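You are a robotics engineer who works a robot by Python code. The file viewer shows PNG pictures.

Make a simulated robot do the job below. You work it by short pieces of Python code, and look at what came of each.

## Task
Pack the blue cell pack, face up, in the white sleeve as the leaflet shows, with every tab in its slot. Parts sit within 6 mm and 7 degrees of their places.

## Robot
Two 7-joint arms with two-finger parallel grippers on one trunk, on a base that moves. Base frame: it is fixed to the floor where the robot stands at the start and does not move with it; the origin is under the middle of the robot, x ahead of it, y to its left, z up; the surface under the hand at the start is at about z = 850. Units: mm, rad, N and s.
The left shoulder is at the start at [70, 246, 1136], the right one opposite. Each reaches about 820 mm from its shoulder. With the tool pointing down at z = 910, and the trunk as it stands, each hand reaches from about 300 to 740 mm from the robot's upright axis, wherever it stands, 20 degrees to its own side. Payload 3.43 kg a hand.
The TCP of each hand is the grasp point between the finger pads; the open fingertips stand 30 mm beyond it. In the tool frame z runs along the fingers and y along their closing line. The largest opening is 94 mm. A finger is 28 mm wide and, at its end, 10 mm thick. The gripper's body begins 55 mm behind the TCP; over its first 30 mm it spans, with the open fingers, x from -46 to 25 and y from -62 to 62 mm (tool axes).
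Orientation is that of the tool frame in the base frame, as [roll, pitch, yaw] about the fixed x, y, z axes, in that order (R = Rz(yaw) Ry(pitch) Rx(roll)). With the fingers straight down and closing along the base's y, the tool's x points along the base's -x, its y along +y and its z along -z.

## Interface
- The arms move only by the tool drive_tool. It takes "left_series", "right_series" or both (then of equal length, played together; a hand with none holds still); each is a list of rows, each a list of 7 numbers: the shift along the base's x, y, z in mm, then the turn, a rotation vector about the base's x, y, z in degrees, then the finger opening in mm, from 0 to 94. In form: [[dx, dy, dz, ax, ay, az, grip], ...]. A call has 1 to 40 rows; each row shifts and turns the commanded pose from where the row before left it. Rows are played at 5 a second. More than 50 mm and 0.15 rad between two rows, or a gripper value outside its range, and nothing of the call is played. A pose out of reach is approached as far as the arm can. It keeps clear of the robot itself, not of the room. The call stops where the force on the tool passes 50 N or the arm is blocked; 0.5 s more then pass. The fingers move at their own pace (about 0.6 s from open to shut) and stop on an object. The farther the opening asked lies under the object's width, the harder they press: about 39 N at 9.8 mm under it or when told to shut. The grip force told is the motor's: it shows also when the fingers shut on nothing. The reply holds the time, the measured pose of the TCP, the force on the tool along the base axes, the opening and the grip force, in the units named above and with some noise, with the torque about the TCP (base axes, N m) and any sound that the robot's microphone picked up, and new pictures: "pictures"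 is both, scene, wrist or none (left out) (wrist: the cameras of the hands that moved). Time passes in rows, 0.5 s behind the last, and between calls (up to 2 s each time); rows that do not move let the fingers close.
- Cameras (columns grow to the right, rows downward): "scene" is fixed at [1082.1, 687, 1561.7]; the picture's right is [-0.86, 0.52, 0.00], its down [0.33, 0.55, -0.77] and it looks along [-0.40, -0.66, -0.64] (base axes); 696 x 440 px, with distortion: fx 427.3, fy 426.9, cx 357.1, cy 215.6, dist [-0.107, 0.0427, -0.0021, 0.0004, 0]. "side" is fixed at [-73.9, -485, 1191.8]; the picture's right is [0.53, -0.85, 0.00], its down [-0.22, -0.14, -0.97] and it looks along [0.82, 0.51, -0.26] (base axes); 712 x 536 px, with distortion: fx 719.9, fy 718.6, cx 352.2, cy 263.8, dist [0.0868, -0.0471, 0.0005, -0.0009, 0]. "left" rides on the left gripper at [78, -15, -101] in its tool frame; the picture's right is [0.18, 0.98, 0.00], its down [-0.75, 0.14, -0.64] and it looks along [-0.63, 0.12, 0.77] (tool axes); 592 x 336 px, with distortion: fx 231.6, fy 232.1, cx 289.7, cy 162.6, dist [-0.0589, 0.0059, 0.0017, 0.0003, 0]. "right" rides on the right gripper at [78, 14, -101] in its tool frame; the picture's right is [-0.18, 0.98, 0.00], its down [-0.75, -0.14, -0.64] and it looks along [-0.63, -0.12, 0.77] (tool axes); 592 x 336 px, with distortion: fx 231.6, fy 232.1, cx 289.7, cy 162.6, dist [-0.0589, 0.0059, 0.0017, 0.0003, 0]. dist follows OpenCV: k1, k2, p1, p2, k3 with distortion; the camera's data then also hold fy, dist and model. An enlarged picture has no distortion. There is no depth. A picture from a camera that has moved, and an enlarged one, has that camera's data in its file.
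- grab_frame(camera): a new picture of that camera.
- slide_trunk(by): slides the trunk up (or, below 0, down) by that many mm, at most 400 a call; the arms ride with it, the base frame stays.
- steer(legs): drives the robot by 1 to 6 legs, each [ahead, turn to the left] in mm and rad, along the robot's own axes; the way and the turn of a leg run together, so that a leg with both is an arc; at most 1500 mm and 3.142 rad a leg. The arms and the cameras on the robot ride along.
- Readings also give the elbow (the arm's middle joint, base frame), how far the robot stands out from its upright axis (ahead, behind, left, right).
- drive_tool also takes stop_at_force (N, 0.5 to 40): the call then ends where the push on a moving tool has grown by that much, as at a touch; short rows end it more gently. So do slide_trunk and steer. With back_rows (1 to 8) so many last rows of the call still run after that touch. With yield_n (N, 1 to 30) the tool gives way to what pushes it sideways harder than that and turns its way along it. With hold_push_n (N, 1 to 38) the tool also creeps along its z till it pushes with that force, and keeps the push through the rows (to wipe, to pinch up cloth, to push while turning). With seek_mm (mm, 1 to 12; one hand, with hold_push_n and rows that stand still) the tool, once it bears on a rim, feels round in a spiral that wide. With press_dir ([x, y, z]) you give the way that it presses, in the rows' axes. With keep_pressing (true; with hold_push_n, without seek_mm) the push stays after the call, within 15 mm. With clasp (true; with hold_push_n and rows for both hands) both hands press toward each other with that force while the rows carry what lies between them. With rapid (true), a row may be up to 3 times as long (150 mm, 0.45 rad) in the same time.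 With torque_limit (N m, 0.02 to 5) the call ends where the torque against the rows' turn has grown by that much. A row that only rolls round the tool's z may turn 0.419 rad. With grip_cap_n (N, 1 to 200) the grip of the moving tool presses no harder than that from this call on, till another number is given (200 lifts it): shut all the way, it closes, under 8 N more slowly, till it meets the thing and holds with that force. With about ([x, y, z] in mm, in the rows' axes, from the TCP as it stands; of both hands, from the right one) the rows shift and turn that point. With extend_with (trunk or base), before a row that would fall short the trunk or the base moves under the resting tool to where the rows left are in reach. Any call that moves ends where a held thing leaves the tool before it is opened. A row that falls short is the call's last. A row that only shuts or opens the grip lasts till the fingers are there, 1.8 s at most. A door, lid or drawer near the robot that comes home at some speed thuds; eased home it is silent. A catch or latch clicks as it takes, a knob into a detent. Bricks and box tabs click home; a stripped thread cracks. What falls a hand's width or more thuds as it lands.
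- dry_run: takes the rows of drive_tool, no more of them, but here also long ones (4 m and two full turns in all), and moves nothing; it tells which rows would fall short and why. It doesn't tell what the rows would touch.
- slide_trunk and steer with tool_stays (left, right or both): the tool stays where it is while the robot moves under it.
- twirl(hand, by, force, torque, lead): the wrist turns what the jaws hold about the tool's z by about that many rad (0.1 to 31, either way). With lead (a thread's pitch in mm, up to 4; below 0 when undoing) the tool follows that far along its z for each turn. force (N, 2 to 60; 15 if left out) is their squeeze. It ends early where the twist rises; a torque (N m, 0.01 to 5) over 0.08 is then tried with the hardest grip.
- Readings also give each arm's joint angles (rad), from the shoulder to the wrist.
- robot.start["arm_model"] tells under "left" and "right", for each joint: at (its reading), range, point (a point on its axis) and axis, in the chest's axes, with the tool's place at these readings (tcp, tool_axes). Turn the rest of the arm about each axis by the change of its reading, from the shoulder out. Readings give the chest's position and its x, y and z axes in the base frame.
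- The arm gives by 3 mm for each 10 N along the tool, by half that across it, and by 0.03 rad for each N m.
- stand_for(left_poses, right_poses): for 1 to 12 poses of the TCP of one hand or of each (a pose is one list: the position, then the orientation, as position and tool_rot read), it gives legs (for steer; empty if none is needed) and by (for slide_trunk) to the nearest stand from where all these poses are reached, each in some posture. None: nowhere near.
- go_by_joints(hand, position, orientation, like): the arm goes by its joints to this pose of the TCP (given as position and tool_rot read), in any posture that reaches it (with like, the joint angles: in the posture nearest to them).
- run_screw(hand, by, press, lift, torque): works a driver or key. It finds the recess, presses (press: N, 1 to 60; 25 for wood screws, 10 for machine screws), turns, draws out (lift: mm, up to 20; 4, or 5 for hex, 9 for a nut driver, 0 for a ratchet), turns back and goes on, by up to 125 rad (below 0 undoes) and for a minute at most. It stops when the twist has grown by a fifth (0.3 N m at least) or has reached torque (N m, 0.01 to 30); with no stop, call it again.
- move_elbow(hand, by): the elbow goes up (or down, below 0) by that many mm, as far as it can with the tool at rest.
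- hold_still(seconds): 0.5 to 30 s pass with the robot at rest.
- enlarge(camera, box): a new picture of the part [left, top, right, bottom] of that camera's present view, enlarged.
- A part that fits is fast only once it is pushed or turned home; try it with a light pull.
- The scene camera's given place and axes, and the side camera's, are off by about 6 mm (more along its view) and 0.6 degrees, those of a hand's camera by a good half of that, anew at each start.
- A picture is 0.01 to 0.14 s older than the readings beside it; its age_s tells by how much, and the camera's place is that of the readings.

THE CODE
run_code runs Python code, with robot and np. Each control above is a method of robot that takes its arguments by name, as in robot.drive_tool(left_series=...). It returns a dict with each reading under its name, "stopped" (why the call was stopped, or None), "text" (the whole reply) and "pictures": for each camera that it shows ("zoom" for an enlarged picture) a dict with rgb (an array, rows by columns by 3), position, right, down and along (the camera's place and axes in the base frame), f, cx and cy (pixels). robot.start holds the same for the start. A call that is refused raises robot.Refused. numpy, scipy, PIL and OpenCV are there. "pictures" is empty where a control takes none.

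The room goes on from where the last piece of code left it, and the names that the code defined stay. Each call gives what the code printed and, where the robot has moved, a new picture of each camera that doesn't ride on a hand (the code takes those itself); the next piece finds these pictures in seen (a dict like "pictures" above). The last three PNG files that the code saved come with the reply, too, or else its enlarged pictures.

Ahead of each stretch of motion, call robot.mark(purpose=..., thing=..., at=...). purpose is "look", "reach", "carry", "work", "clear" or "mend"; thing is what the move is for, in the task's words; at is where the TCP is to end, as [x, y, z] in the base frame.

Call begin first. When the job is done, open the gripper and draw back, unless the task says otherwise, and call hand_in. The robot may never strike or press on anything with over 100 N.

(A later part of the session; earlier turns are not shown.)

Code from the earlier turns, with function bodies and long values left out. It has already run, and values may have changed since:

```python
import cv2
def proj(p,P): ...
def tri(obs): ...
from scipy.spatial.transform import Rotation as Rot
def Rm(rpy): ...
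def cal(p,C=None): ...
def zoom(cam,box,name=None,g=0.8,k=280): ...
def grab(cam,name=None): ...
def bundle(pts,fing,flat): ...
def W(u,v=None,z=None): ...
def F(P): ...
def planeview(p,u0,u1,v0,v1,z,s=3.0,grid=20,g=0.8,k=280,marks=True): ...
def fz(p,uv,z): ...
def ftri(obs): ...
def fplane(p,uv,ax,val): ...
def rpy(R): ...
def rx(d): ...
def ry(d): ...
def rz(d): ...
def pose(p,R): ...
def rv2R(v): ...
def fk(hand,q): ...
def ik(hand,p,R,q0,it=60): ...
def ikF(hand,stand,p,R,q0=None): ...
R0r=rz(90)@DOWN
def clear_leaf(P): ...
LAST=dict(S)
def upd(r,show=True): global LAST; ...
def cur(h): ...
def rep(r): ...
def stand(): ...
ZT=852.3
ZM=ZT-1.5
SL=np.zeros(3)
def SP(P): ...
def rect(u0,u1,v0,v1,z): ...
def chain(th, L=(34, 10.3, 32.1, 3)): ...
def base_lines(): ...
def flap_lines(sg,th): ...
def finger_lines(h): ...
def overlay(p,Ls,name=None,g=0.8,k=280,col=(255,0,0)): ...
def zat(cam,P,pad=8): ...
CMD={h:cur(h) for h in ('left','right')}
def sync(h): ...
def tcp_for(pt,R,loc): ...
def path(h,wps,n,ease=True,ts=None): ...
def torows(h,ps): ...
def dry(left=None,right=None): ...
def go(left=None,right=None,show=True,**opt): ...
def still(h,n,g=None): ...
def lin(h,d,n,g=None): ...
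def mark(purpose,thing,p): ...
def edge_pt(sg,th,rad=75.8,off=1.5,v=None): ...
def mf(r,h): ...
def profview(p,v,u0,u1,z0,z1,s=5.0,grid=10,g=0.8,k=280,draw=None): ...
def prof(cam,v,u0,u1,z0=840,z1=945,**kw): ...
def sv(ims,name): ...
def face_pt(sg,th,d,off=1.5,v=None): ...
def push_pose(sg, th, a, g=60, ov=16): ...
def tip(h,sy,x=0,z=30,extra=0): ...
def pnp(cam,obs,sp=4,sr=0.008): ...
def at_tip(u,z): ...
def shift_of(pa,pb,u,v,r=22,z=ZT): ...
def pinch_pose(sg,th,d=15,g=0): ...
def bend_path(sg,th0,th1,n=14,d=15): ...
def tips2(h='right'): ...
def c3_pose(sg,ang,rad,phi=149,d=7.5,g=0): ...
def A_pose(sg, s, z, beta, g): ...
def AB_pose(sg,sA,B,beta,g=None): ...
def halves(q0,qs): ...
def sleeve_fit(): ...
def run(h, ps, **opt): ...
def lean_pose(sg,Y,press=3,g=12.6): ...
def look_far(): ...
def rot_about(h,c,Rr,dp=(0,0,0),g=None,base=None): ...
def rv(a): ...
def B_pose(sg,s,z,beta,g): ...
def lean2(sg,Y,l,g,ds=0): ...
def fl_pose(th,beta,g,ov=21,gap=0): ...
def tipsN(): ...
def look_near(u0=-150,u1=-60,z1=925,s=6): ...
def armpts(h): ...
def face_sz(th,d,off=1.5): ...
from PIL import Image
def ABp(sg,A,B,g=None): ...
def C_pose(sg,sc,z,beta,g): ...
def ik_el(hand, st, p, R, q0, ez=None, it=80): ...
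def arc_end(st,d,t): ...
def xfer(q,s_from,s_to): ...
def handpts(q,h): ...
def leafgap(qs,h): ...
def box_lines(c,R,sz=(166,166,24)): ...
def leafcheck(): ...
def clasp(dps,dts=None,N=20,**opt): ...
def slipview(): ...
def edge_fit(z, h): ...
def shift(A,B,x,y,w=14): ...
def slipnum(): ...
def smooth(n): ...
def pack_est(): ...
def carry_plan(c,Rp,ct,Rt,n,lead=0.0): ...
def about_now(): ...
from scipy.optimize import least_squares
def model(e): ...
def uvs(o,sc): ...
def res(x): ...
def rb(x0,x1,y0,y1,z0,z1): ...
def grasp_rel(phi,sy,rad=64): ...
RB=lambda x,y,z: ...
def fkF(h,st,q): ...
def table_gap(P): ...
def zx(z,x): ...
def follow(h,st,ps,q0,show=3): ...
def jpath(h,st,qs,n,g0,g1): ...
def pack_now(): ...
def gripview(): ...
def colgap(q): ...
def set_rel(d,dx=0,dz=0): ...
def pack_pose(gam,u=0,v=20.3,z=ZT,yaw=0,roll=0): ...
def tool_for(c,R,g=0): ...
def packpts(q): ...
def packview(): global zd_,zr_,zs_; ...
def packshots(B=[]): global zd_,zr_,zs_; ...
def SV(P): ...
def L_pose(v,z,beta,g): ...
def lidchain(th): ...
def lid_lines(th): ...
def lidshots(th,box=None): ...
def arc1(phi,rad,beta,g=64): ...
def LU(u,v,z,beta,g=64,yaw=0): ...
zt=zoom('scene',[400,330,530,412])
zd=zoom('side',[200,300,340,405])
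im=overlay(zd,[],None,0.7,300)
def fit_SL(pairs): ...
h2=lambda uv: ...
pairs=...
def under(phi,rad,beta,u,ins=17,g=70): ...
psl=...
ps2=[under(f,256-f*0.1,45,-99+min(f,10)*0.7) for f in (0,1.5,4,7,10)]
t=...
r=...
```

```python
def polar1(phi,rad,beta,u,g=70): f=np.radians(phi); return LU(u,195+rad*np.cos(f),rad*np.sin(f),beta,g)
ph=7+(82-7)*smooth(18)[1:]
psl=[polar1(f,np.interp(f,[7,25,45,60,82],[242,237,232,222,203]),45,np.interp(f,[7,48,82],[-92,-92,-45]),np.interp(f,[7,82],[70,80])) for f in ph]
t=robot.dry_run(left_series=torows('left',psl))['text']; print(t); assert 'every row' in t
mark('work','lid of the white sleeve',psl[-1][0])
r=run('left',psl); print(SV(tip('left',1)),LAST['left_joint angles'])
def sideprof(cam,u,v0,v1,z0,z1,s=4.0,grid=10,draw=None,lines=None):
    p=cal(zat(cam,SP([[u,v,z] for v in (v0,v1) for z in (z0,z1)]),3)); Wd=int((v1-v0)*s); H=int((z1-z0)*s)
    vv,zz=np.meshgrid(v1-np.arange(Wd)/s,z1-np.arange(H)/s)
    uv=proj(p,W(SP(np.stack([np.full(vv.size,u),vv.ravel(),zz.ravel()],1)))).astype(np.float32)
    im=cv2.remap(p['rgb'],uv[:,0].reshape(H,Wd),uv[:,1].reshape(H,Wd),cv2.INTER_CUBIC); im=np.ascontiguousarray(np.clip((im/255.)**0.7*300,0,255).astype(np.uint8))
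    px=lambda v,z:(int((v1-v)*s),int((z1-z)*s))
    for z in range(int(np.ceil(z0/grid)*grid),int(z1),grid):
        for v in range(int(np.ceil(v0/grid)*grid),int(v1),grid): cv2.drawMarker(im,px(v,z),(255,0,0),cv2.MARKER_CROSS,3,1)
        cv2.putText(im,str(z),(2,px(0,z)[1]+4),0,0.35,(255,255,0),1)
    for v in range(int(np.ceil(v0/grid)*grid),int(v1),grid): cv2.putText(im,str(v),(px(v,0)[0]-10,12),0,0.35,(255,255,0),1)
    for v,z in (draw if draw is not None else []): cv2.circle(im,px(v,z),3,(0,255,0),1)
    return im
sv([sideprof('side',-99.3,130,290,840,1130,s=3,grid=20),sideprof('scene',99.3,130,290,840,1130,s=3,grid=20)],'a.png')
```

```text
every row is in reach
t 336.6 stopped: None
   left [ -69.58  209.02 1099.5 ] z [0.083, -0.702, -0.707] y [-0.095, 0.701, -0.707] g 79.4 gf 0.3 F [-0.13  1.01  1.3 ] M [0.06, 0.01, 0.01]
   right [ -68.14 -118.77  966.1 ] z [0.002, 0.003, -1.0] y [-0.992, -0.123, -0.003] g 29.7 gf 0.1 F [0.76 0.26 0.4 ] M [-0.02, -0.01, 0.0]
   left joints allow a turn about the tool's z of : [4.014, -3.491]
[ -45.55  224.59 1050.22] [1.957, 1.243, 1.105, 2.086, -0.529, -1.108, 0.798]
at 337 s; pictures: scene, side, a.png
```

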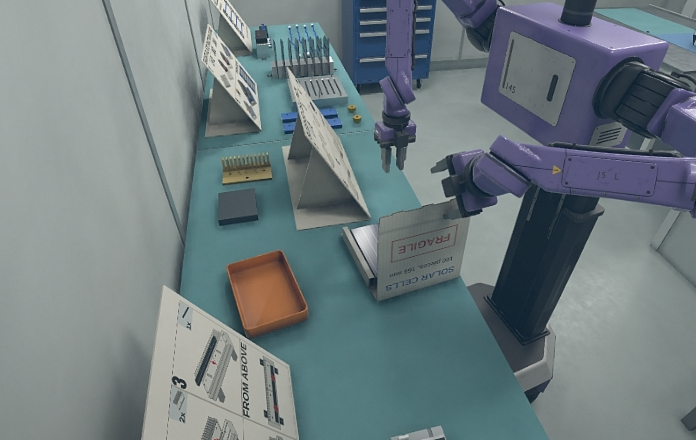

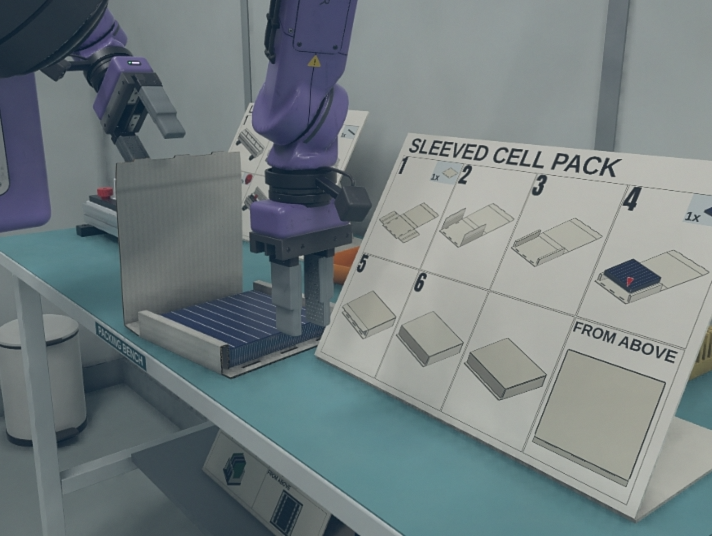

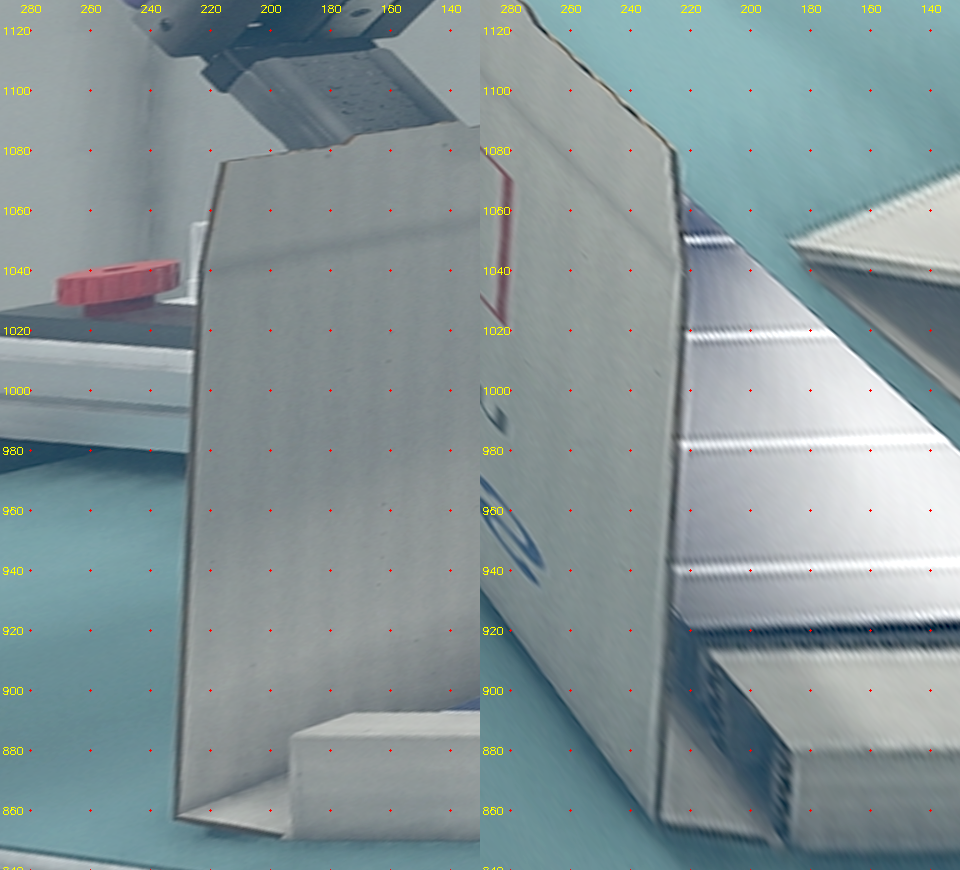

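```python
def flap_pose(th,d,beta,g,u=-31,side=1):
    # pad edge on the flap's outer face, d from its crease (side=0: fingers centred on the board)
    C=lidchain(th); f=np.radians(sum(th)); q=C[2]+d*np.array([np.cos(f),np.sin(f)])+(1.5 if side else 0)*np.array([np.sin(f),-np.cos(f)])
    if side: return LU(u,q[0],q[1],beta,g)
    x=LU(u,q[0],q[1],beta,0); return (x[0],x[1],g)
ss=smooth(9)[1:]
psl=[flap_pose((10,83.3,0),10+3.5*s,45-48*s,80-68*s**1.3,-45+14*s) for s in ss]
psl+=[flap_pose((10,83.3,0),13.5,-3.2,6),flap_pose((10,83.3,0),13.5,-3.3,0,side=0),flap_pose((10,83.3,0),13.5,-3.3,0,side=0)]
ps2=[flap_pose((10+26*s,83.3-3*s,0),13.5,-3.3-21*s,0,side=0) for s in smooth(7)[1:]]
t=robot.dry_run(left_series=torows('left',psl+ps2))['text']; print(t); assert 'every row' in t
print([int(np.linalg.norm(np.vstack([handpts(a,'l'),a[0]-a[1][:,2]*190])[:,None]-np.vstack([handpts(CMD['right'],'r'),np.linspace(armpts('right')[4],armpts('right')[5],6)])[None],axis=2).min()) for a in ps2])
mark('work','lid of the white sleeve',ps2[-1][0])
r=run('left',psl)
if r['left_grasp_force']>8 and r['left_gripper_width']>0.5:
    r=run('left',ps2)
sv([sideprof('side',-99.3,90,250,840,1130,s=3,grid=20),sideprof('scene',99.3,90,250,840,1130,s=3,grid=20)],'a.png')
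```

```text
every row is in reach
[217, 201, 180, 157, 136, 119, 111]
t 339.1 stopped: None
   left [ -55.23  212.17 1082.7 ] z [-0.014, 0.052, -0.999] y [-0.126, 0.991, 0.054] g 2.0 gf 39.1 F [-0.7   0.82  1.4 ] M [-0.04, -0.0, -0.14]
   right [ -68.21 -118.9   966.1 ] z [0.002, 0.003, -1.0] y [-0.992, -0.123, -0.003] g 29.7 gf 0.1 F [-0.85  0.03  0.5 ] M [0.01, -0.01, -0.03]
   left joints allow a turn about the tool's z of : [5.236, -2.618]
t 340.8 stopped: None
   left [ -44.98  120.02 1073.1 ] z [-0.061, 0.409, -0.91] y [-0.117, 0.903, 0.414] g 2.0 gf 39.1 F [-3.24  3.66  0.1 ] M [0.14, 0.16, 0.11]
   right [ -67.8  -118.55  965.9 ] z [0.0, 0.001, -1.0] y [-0.992, -0.125, -0.001] g 29.7 gf 0.1 F [-0.51  1.2   0.1 ] M [-0.04, -0.0, 0.03]
   left joints allow a turn about the tool's z of : [5.585, -1.745]
at 341 s; pictures: scene, side, a.png
```

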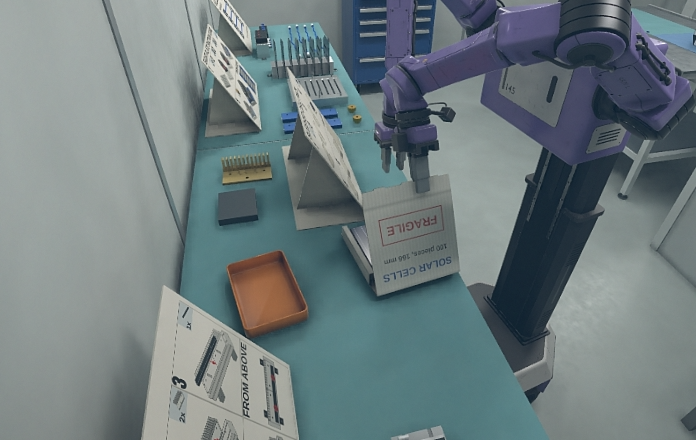

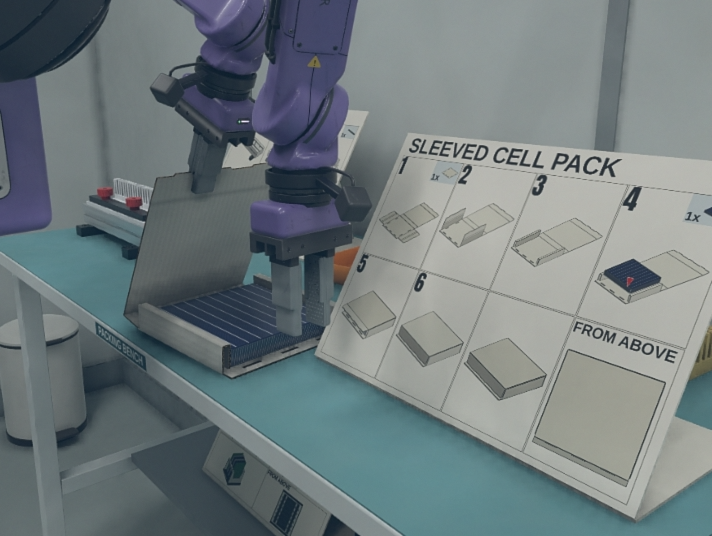

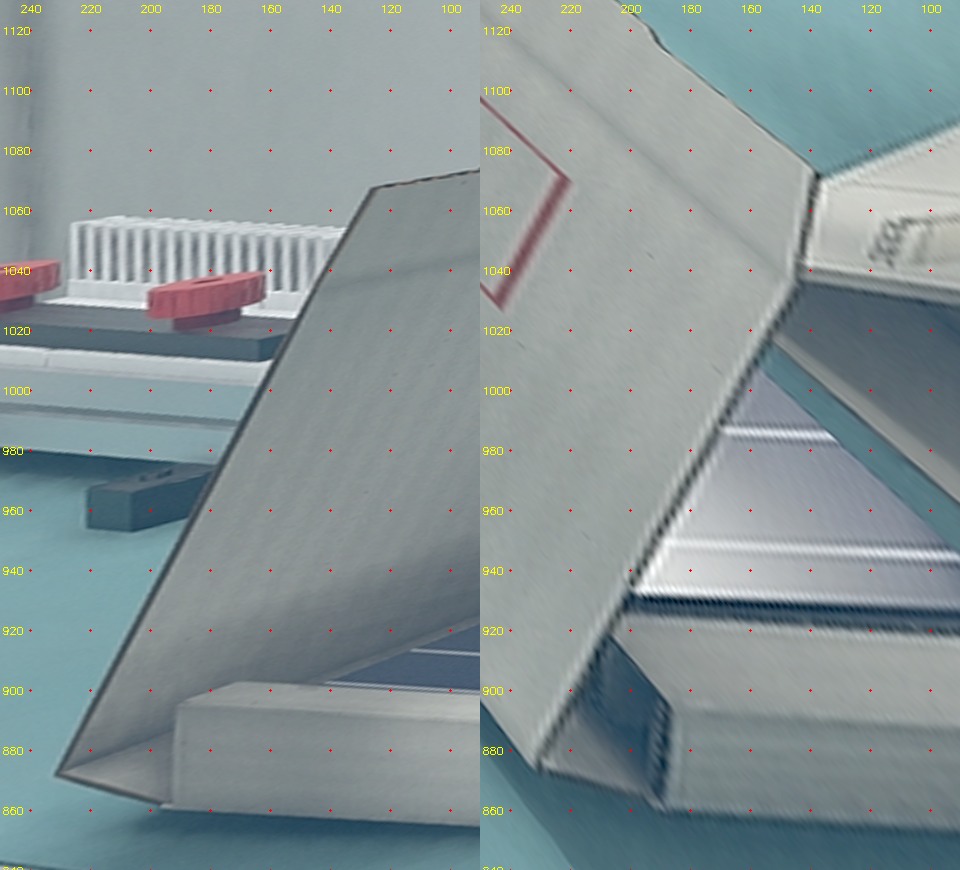

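```python
r=upd(robot.hold_still(seconds=0.6)); print(mf(r,'left'),mf(r,'right'),cur('left')[0]-CMD['left'][0],np.degrees(Rot.from_matrix(cur('left')[1]@CMD['left'][1].T).as_rotvec()),LAST['left_joint angles'])
z=zat('side',SP([[-99,150,850],[-99,240,850],[-99,240,910],[-20,195,900]]),5); im=overlay(z,[],None,0.7,300); Image.fromarray(im).resize((im.shape[1]*2,im.shape[0]*2),Image.BICUBIC).save('a.png')
z=zat('scene',SP([[99,150,850],[99,240,850],[99,240,910],[40,240,860],[110,0,850]]),5); im=overlay(z,[],None,0.7,300); Image.fromarray(im).resize((im.shape[1]*2,im.shape[0]*2),Image.BICUBIC).save('b.png')
z=zoom('right',[100,100,420,280]); im=overlay(z,[],None,0.7,300); Image.fromarray(im).resize((im.shape[1]*2,im.shape[0]*2),Image.BICUBIC).save('c.png')
```

```text
t 341.4 stopped: None
   left [ -44.98  120.02 1073.  ] z [-0.061, 0.409, -0.91] y [-0.117, 0.903, 0.414] g 2.0 gf 39.2 F [-0.9   2.97  0.6 ] M [0.11, 0.13, 0.11]
   right [ -67.92 -118.49  966.1 ] z [0.002, 0.003, -1.0] y [-0.992, -0.123, -0.003] g 29.7 gf 0.1 F [-0.63 -0.   -0.3 ] M [-0.02, 0.0, 0.03]
   left_mean force : [-0.16, 3.94, -0.36]
   right_mean force : [-0.06, 0.23, -0.14]
[-1.41, 3.68, -0.36] [-0.13, 0.2, -0.14] [-1.02  0.92 -3.5 ] [0.09 0.42 0.36] [2.225, 0.106, 0.911, 1.747, -0.55, -1.693, 1.749]
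at 341 s; pictures: scene, side, a.png, b.png, c.png
```

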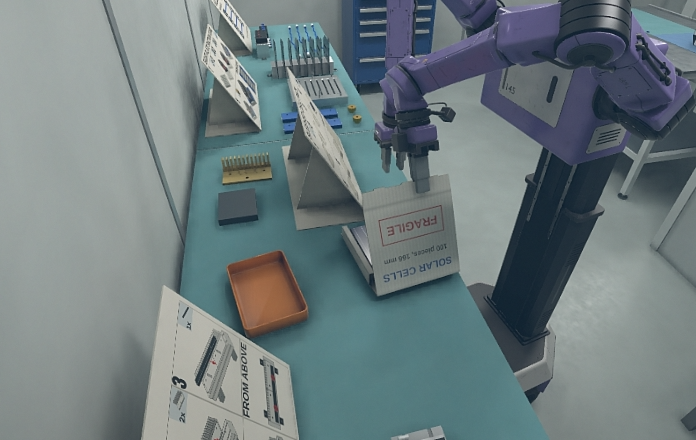

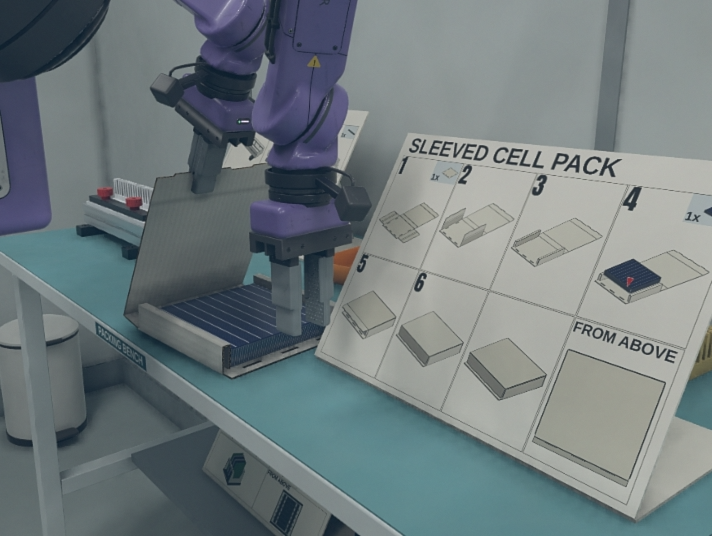

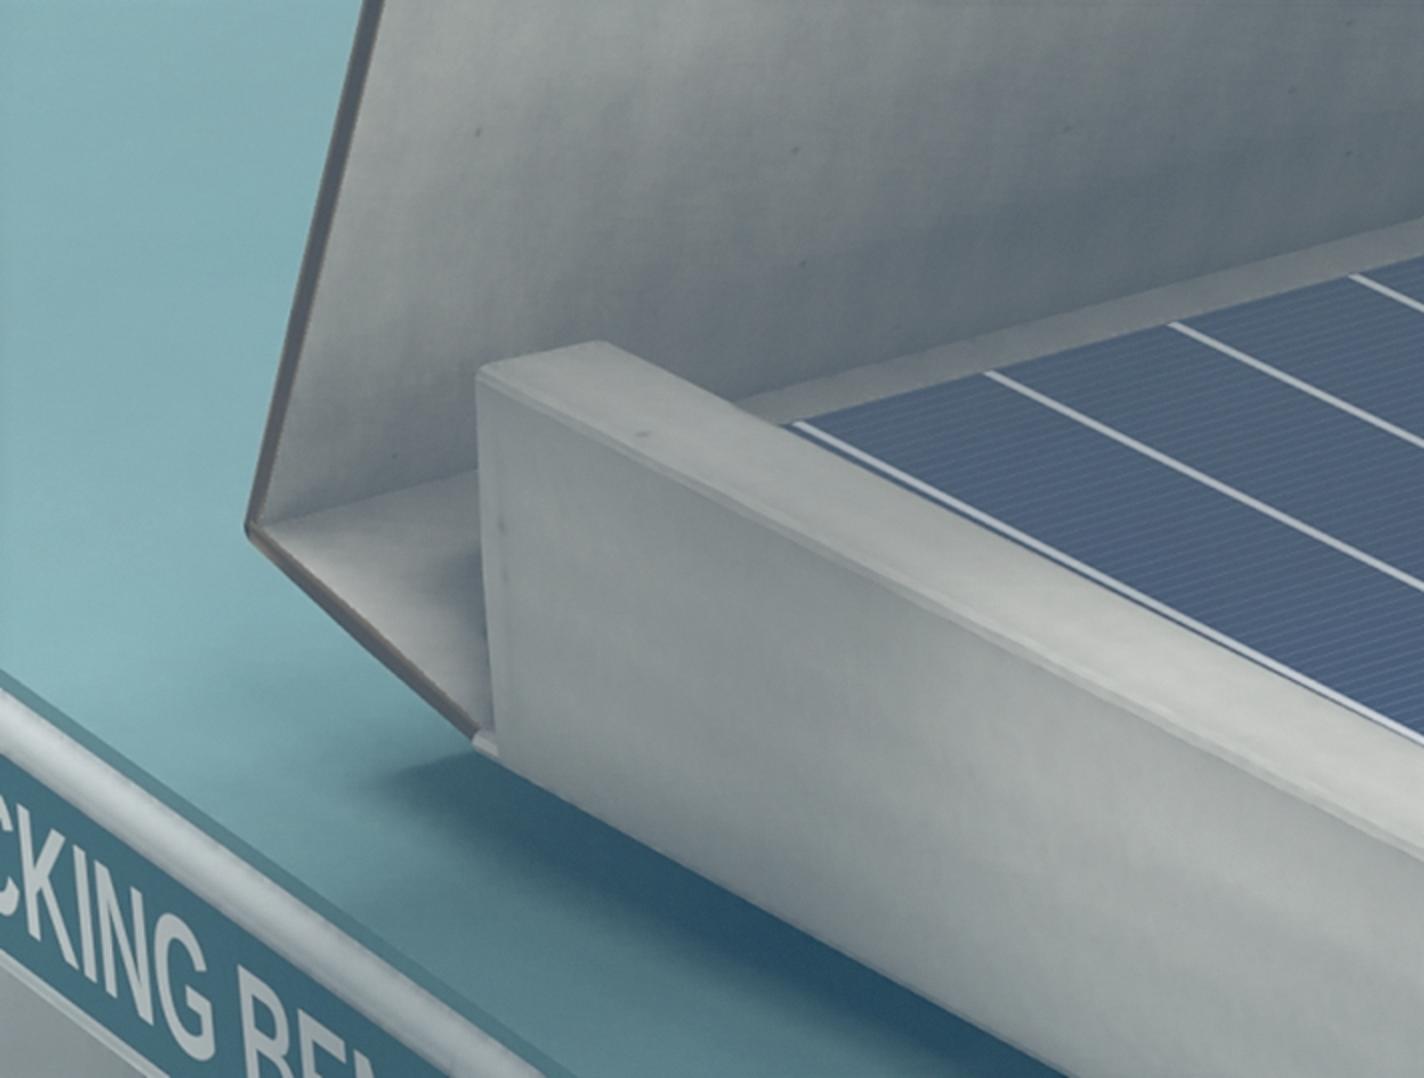

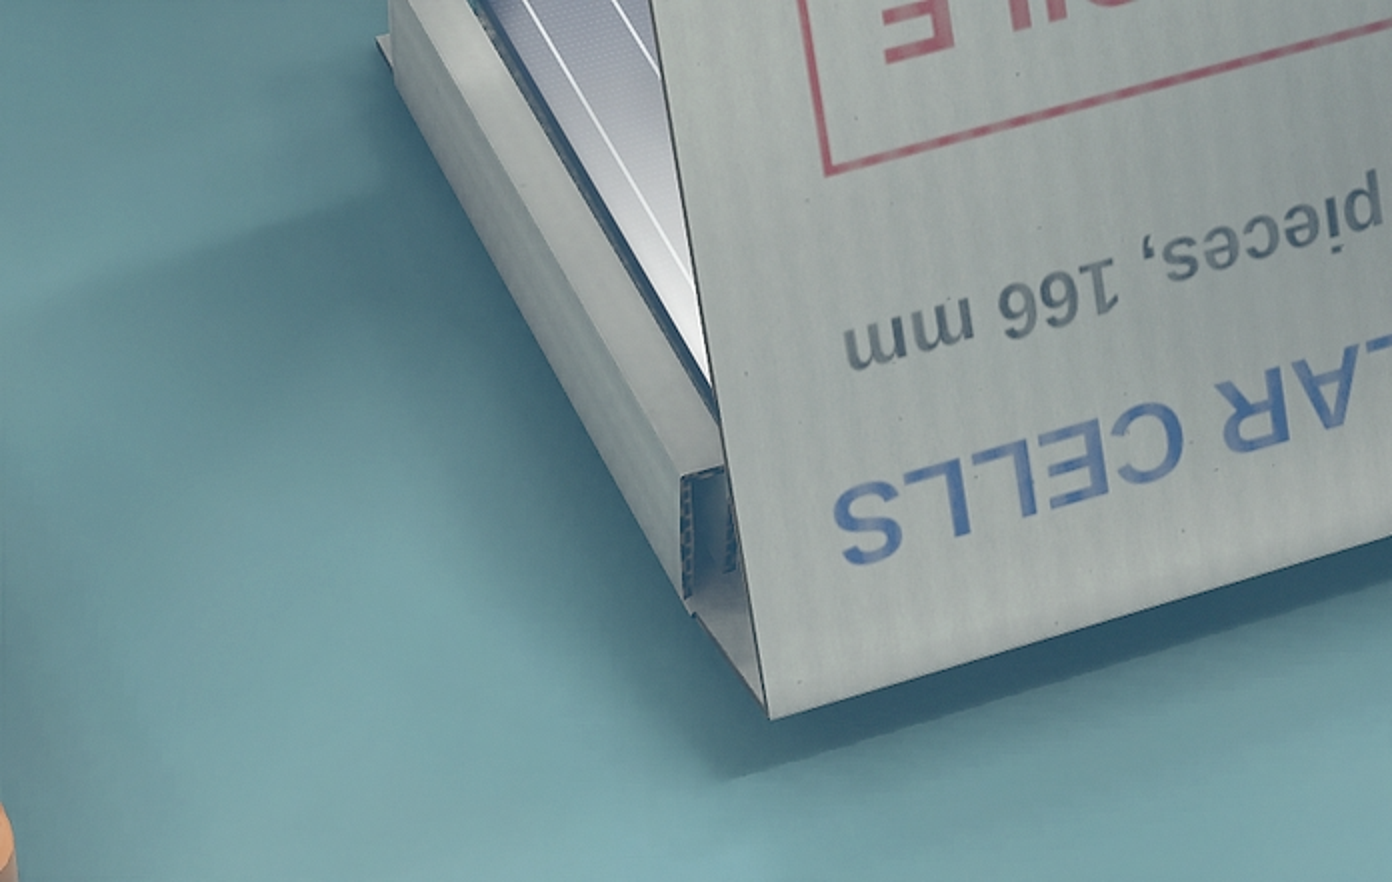

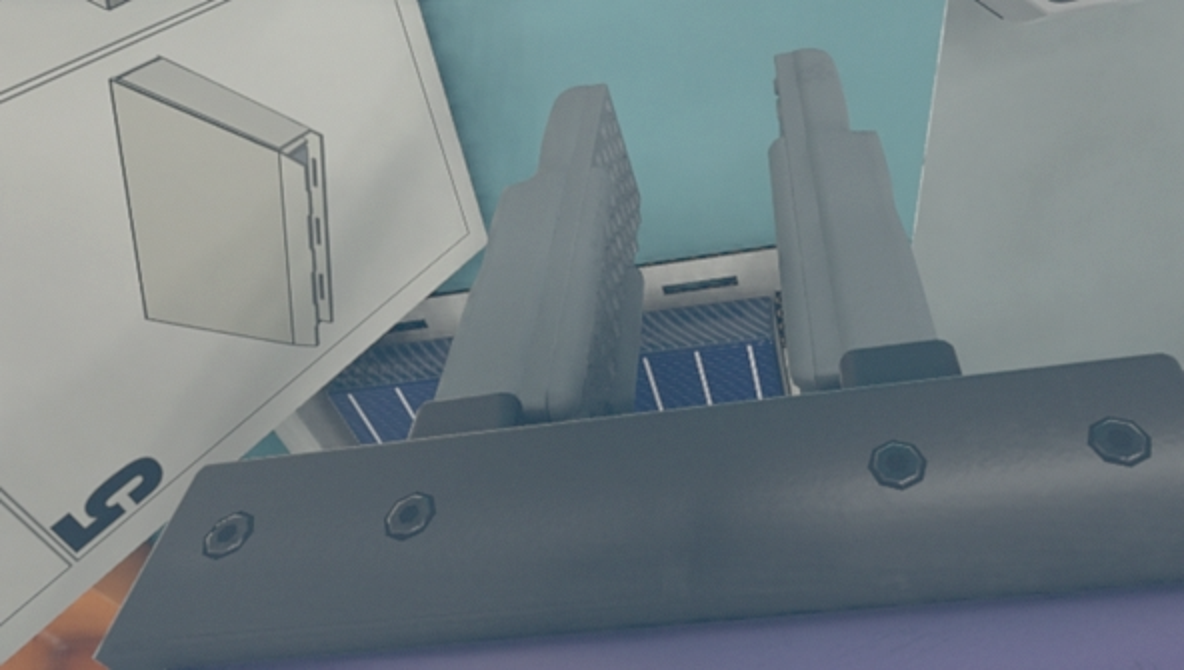

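```python
psl=[flap_pose((36-22*s,80.3+24.2*s,0),13.5,-24.3-3*s,0,side=0) for s in smooth(4)[1:]]
mark('mend','lid of the white sleeve',psl[-1][0])
r=run('left',psl+[psl[-1]]*2); print(mf(r,'left'),cur('left')[0]-CMD['left'][0])
sv([sideprof('side',-99.3,90,250,840,1130,s=3,grid=20),sideprof('scene',99.3,90,250,840,1130,s=3,grid=20)],'a.png')
```

```text
t 342.8 stopped: None
   left [ -43.89  117.43 1056.9 ] z [-0.068, 0.454, -0.889] y [-0.115, 0.881, 0.459] g 2.0 gf 39.6 F [0.63 1.58 0.3 ] M [0.01, 0.23, 0.24]
   right [ -67.89 -118.9   966.  ] z [0.002, 0.003, -1.0] y [-0.992, -0.123, -0.003] g 29.7 gf 0.0 F [ 0.06 -0.51  0.2 ] M [0.02, -0.05, -0.01]
   left_mean force : [0.14, 1.77, 0.09]
   right_mean force : [-0.34, -0.17, -0.26]
   left joints allow a turn about the tool's z of : [5.585, -1.571]
[-0.43, 1.72, 0.09] [-0.21  0.48 -2.64]
at 343 s; pictures: scene, side, a.png
```

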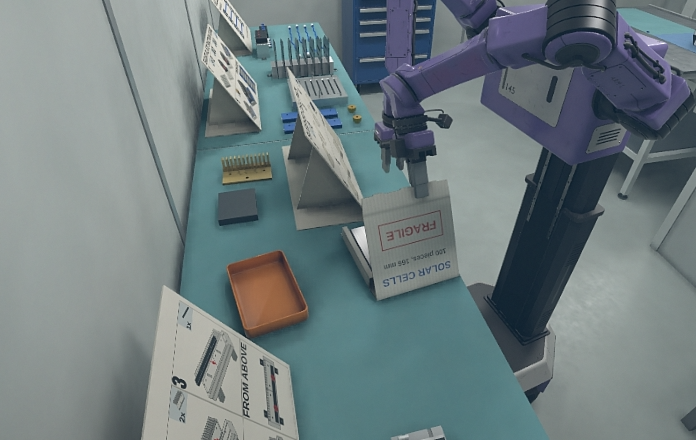

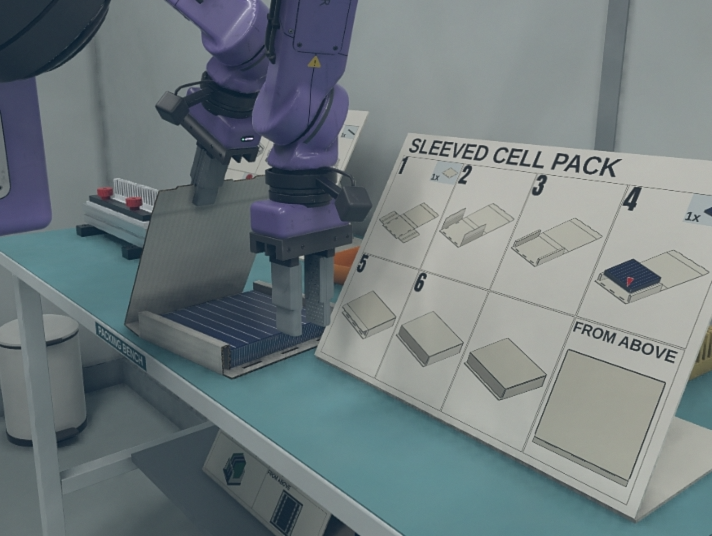

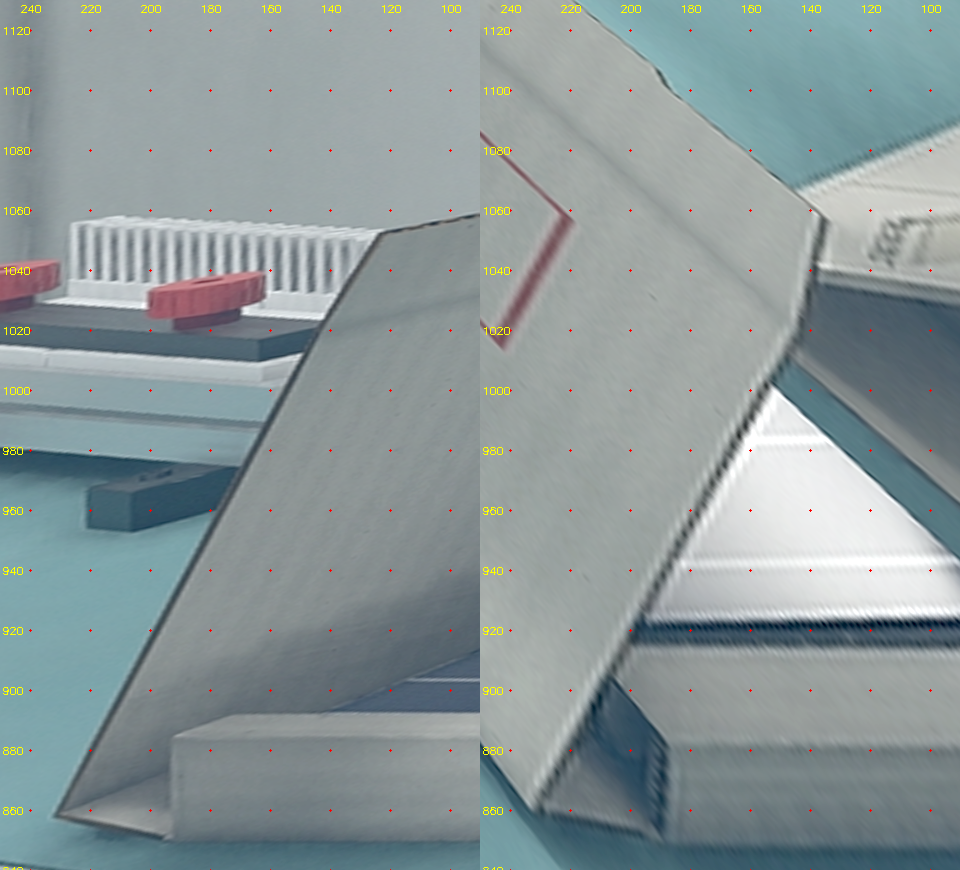

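```python
RR=rz(SL[2])@R0r
psl=[flap_pose((14-1*s,104.5-33.5*s,0),13.5,-27.3+33.3*s,0,side=0) for s in smooth(9)[1:]]
psl+=[psl[-1]]*8
psr=still('right',2)+path('right',[(SP([-32,30,962]),RR,50),(SP([-25,112,935]),RR,60),(SP([-25,115,908]),RR,60)],12)+[(SP([-25,115,z]),RR,60) for z in (905,902,900)]
def wristpts(q): return q[0]-np.outer([130,160,190],q[1][:,2])
print([int(np.linalg.norm(handpts(a,'l')[:,None]-wristpts(b)[None],axis=2).min()) for a,b in zip(psl,psr)],leafgap(psr,'r'))
t=robot.dry_run(left_series=torows('left',psl),right_series=torows('right',psr))['text']; print(t); assert 'every row' in t
mark('mend','lid of the white sleeve',psl[-1][0])
r=go(left=psl,right=psr)
sv([sideprof('side',-99.3,150,290,840,1130,s=3,grid=20),sideprof('scene',99.3,150,290,840,1130,s=3,grid=20)],'a.png')
```

```text
[137, 152, 163, 175, 186, 191, 189, 177, 157, 124, 99, 89, 91, 96, 98, 99, 100] [83, 83, 78, 72, 65, 58, 51, 52, 69, 92, 92, 92, 87, 81, 80, 79, 78]
every row is in reach
t 346.5 stopped: None
   left [ -59.52  246.81 1082.7 ] z [0.013, -0.104, -0.995] y [-0.122, 0.987, -0.104] g 1.7 gf 38.7 F [ 3.76  0.11 -3.1 ] M [0.05, -0.14, -0.03]
   right [-38.87 110.05 907.2 ] z [-0.001, 0.002, -1.0] y [-0.992, -0.127, 0.001] g 60.6 gf 0.0 F [-2.43 -1.87 13.8 ] M [-0.26, 0.11, 0.02]
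   left joints allow a turn about the tool's z of : [4.538, -3.142]
   right joints allow a turn about the tool's z of : [0.698, -3.316]
   err left [ 0.73 -0.73 -2.18] [ 0.01  0.   -0.16]
   err right [-2.17  0.42  7.2 ] [0.11 0.05 0.09]
at 346 s; pictures: scene, side, a.png
```

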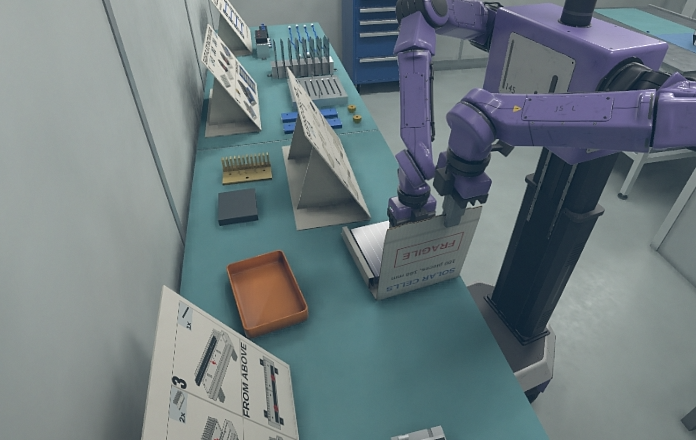

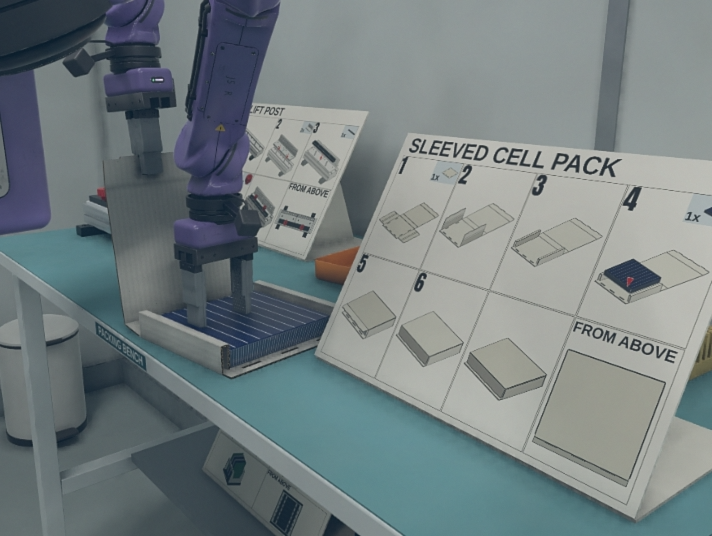

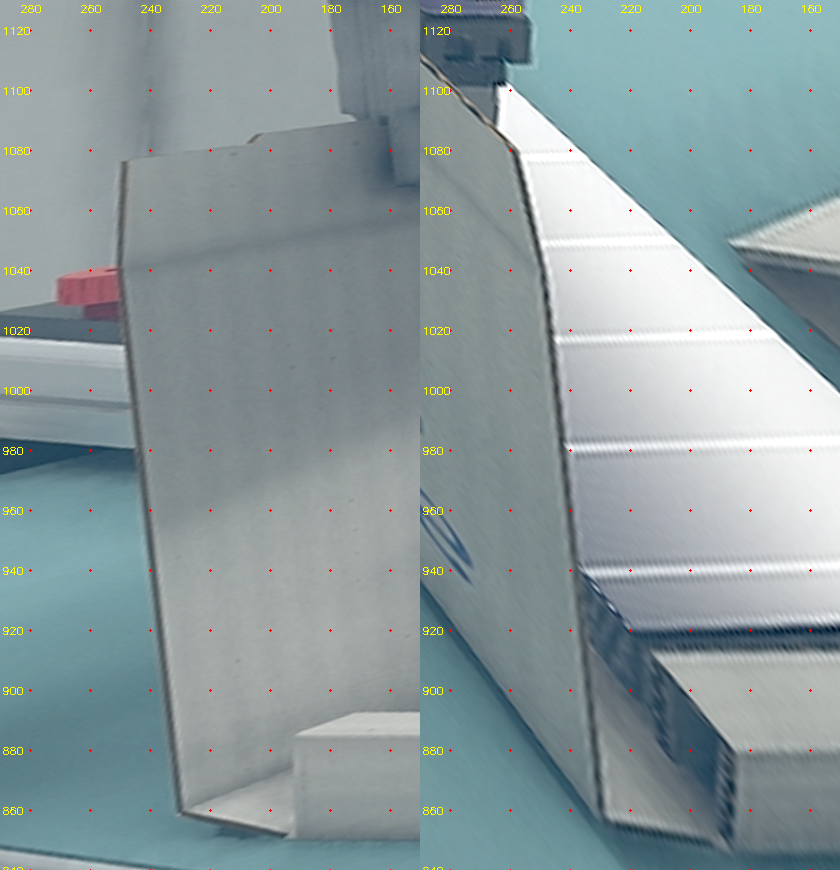

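```python
psl=[flap_pose((13+22*s,71-15*s,0),13.5,6-7*s,0,side=0) for s in np.arange(1,6)/5]
mark('work','lid of the white sleeve',psl[-1][0])
r=go(left=psl+[psl[-1]]*2,stop_at_force=20)
if 'left_mean force' in r: print(mf(r,'left'),mf(r,'right'))
sv([sideprof('side',-99.3,150,290,840,1130,s=3,grid=20),sideprof('scene',99.3,150,290,840,1130,s=3,grid=20)],'a.png')
```

```text
t 348.7 stopped: None
   left [ -56.19  215.33 1096.  ] z [-0.001, 0.011, -1.0] y [-0.129, 0.992, 0.012] g 1.7 gf 39.4 F [  2.56   1.18 -13.7 ] M [-0.01, -0.17, 0.07]
   right [-39.   110.43 907.2 ] z [-0.001, 0.001, -1.0] y [-0.991, -0.13, 0.0] g 60.6 gf 0.1 F [-1.74 -0.8  16.2 ] M [-0.28, 0.01, 0.09]
   left_mean force : [3.57, -0.65, -12.27]
   right_mean force : [-3.43, -0.87, 15.93]
   left joints allow a turn about the tool's z of : [5.236, -2.793]
   err left [-0.15  0.95 -2.99] [-0.33 -0.04  0.18]
[3.59, 0.52, -12.27] [-2.97, -1.92, 15.93]
at 349 s; pictures: scene, side, a.png
```

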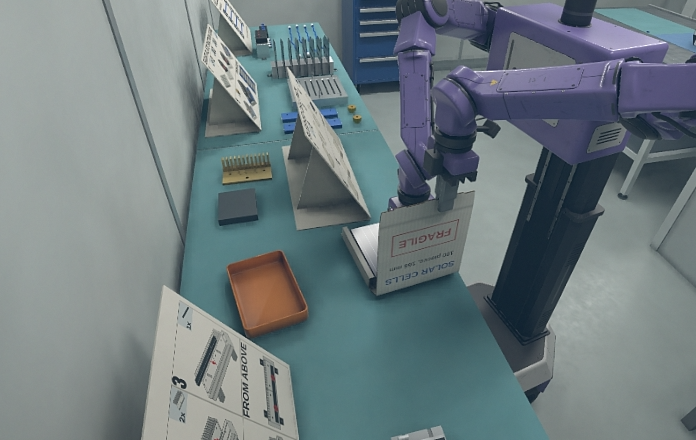

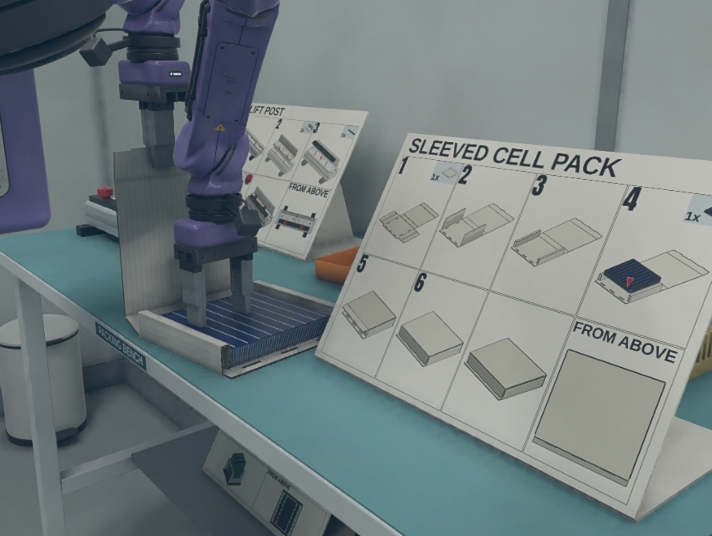

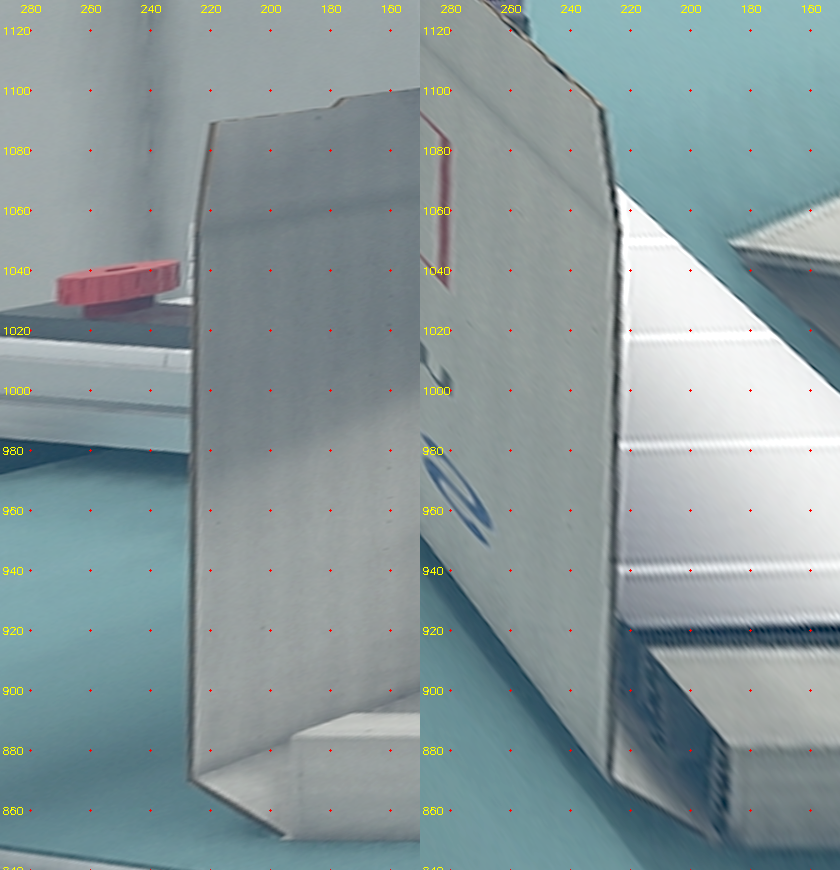

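```python
psl=[flap_pose((35+32*s,56-33*s,0),13.5,-1+1*s,0,side=0) for s in np.arange(1,6)/5]
print([int(np.linalg.norm(handpts(a,'l')[:,None]-wristpts(cur('right'))[None],axis=2).min()) for a in psl])
mark('work','lid of the white sleeve',psl[-1][0])
r=go(left=psl+[psl[-1]]*2,stop_at_force=12)
if 'left_mean force' in r: print(mf(r,'left'),mf(r,'right'))
sv([sideprof('side',-99.3,150,290,840,1130,s=3,grid=20),sideprof('scene',99.3,150,290,840,1130,s=3,grid=20)],'a.png')
```

```text
[72, 73, 75, 76, 76]
t 350.2 stopped: None
   left [ -55.14  202.81 1107.4 ] z [0.001, 0.002, -1.0] y [-0.126, 0.992, 0.002] g 1.7 gf 39.3 F [  1.04   0.67 -18.  ] M [0.14, -0.15, 0.03]
   right [-38.02 110.65 908.  ] z [-0.001, 0.011, -1.0] y [-0.991, -0.13, -0.001] g 60.6 gf 0.0 F [-1.86 -2.95 20.2 ] M [0.1, 0.14, 0.06]
   left_mean force : [2.45, 0.16, -17.08]
   right_mean force : [-3.68, -2.36, 20.19]
   left joints allow a turn about the tool's z of : [5.411, -2.793]
   err left [-0.6   0.22 -4.46] [ 0.1  -0.05  0.01]
[2.27, 0.93, -17.08] [-2.73, -3.41, 20.19]
at 350 s; pictures: scene, side, a.png
```

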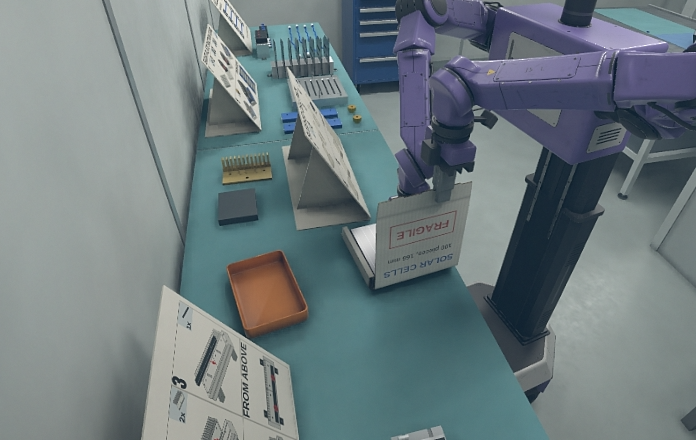

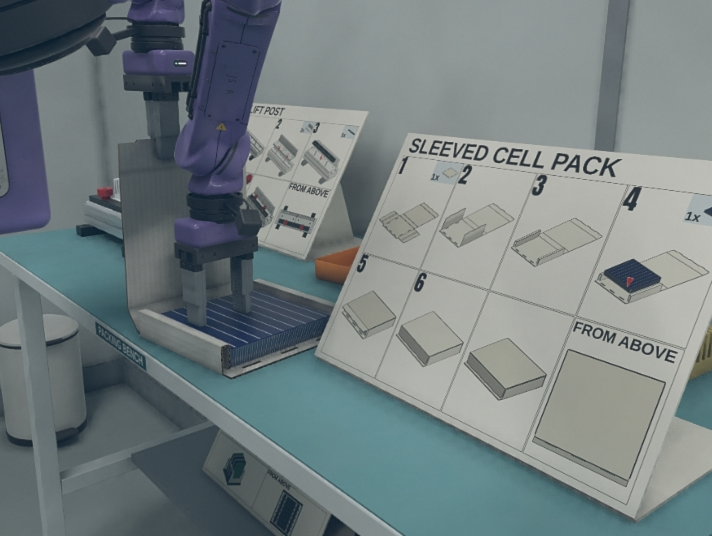

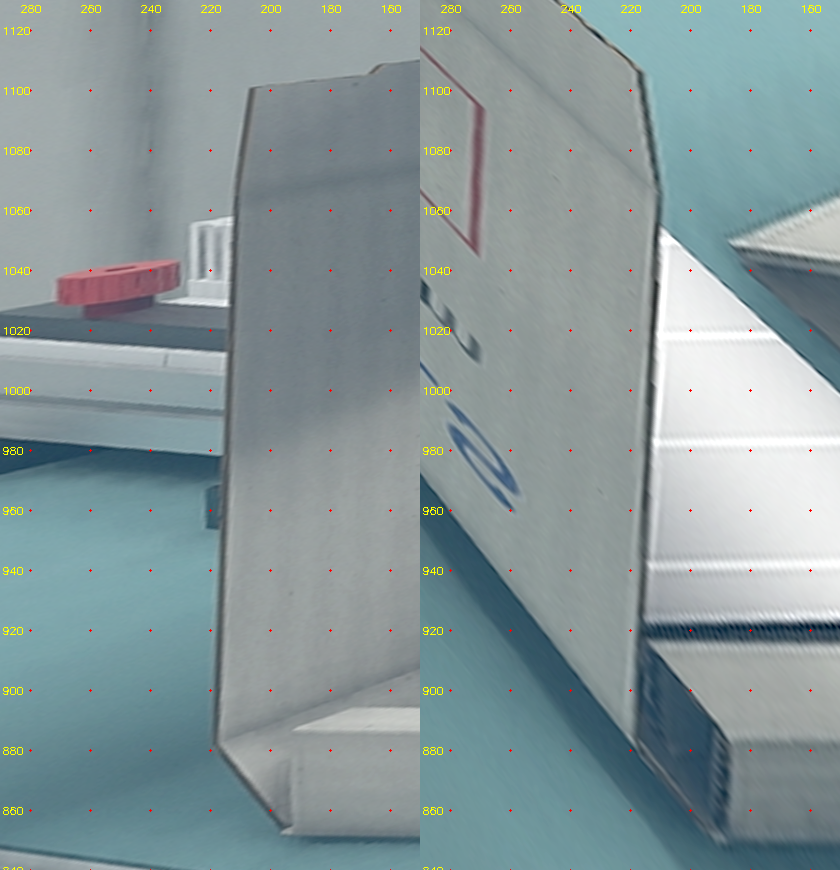

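```python
def R_pose(u,v,z,beta,g,side=-1):
    # right hand, fingers side by side along u; the fingertips' inner (side=-1) or outer (+1) edge at (v,z); beta leans the hand toward -v
    R=rz(SL[2])@rx(beta)@R0r
    return (tcp_for(SP([u,v,ZM+z]),R,[14*side,0,30]),R,g)
psl=[flap_pose((57,33,0),13.5,0,0,side=0),flap_pose((50,40,0),13.5,0,0,side=0),flap_pose((48,42,0),13.5,0,12,side=0),flap_pose((48,41,0),14,1,28,side=0),flap_pose((48,39,0),15,3,44,side=0),flap_pose((48,37,0),16,5,56,side=0)]
psr=still('right',1)+path('right',[R_pose(-25,95,34,3,60,1),R_pose(-25,50,38,20,60,1),R_pose(-25,38,27.5,25,60,1)],8)+[R_pose(-25,38,z,25,60,1) for z in (24,21,19)]
psl+=[psl[-1]]*(len(psr)-len(psl)); print(leafgap(psr,'r'))
t=robot.dry_run(left_series=torows('left',psl),right_series=torows('right',psr))['text']; print(t); assert 'every row' in t
mark('clear','lid of the white sleeve',psl[-1][0])
r=go(left=psl,right=psr)
sv([sideprof('side',-99.3,150,290,840,1130,s=3,grid=20),sideprof('scene',99.3,150,290,840,1130,s=3,grid=20)],'a.png'); print(SV(tip('left',1)),SV(tip('left',-1)))
```

```text
[78, 78, 74, 66, 60, 54, 49, 39, 32, 31, 30, 29]
every row is in reach
t 354.0 stopped: None
   left [ -57.48  233.25 1104.5 ] z [0.008, -0.091, -0.996] y [-0.124, 0.988, -0.091] g 55.5 gf 0.1 F [0.22 0.6  0.1 ] M [-0.01, -0.03, 0.0]
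   right [-28.92  34.47 910.4 ] z [-0.051, 0.429, -0.902] y [-0.992, -0.125, -0.003] g 60.4 gf 0.2 F [ 0.31  0.95 15.7 ] M [-0.02, 0.22, 0.05]
   left joints allow a turn about the tool's z of : [5.236, -2.967]
   right joints allow a turn about the tool's z of : [5.236, -2.793]
   err left [ 0.87  0.61 -2.42] [-0.27  0.14 -0.1 ]
   err right [-1.9   1.21  7.49] [ 0.63 -0.11 -0.05]
[ -30.11  265.14 1072.09] [ -30.19  209.88 1077.16]
at 354 s; pictures: scene, side, a.png
```

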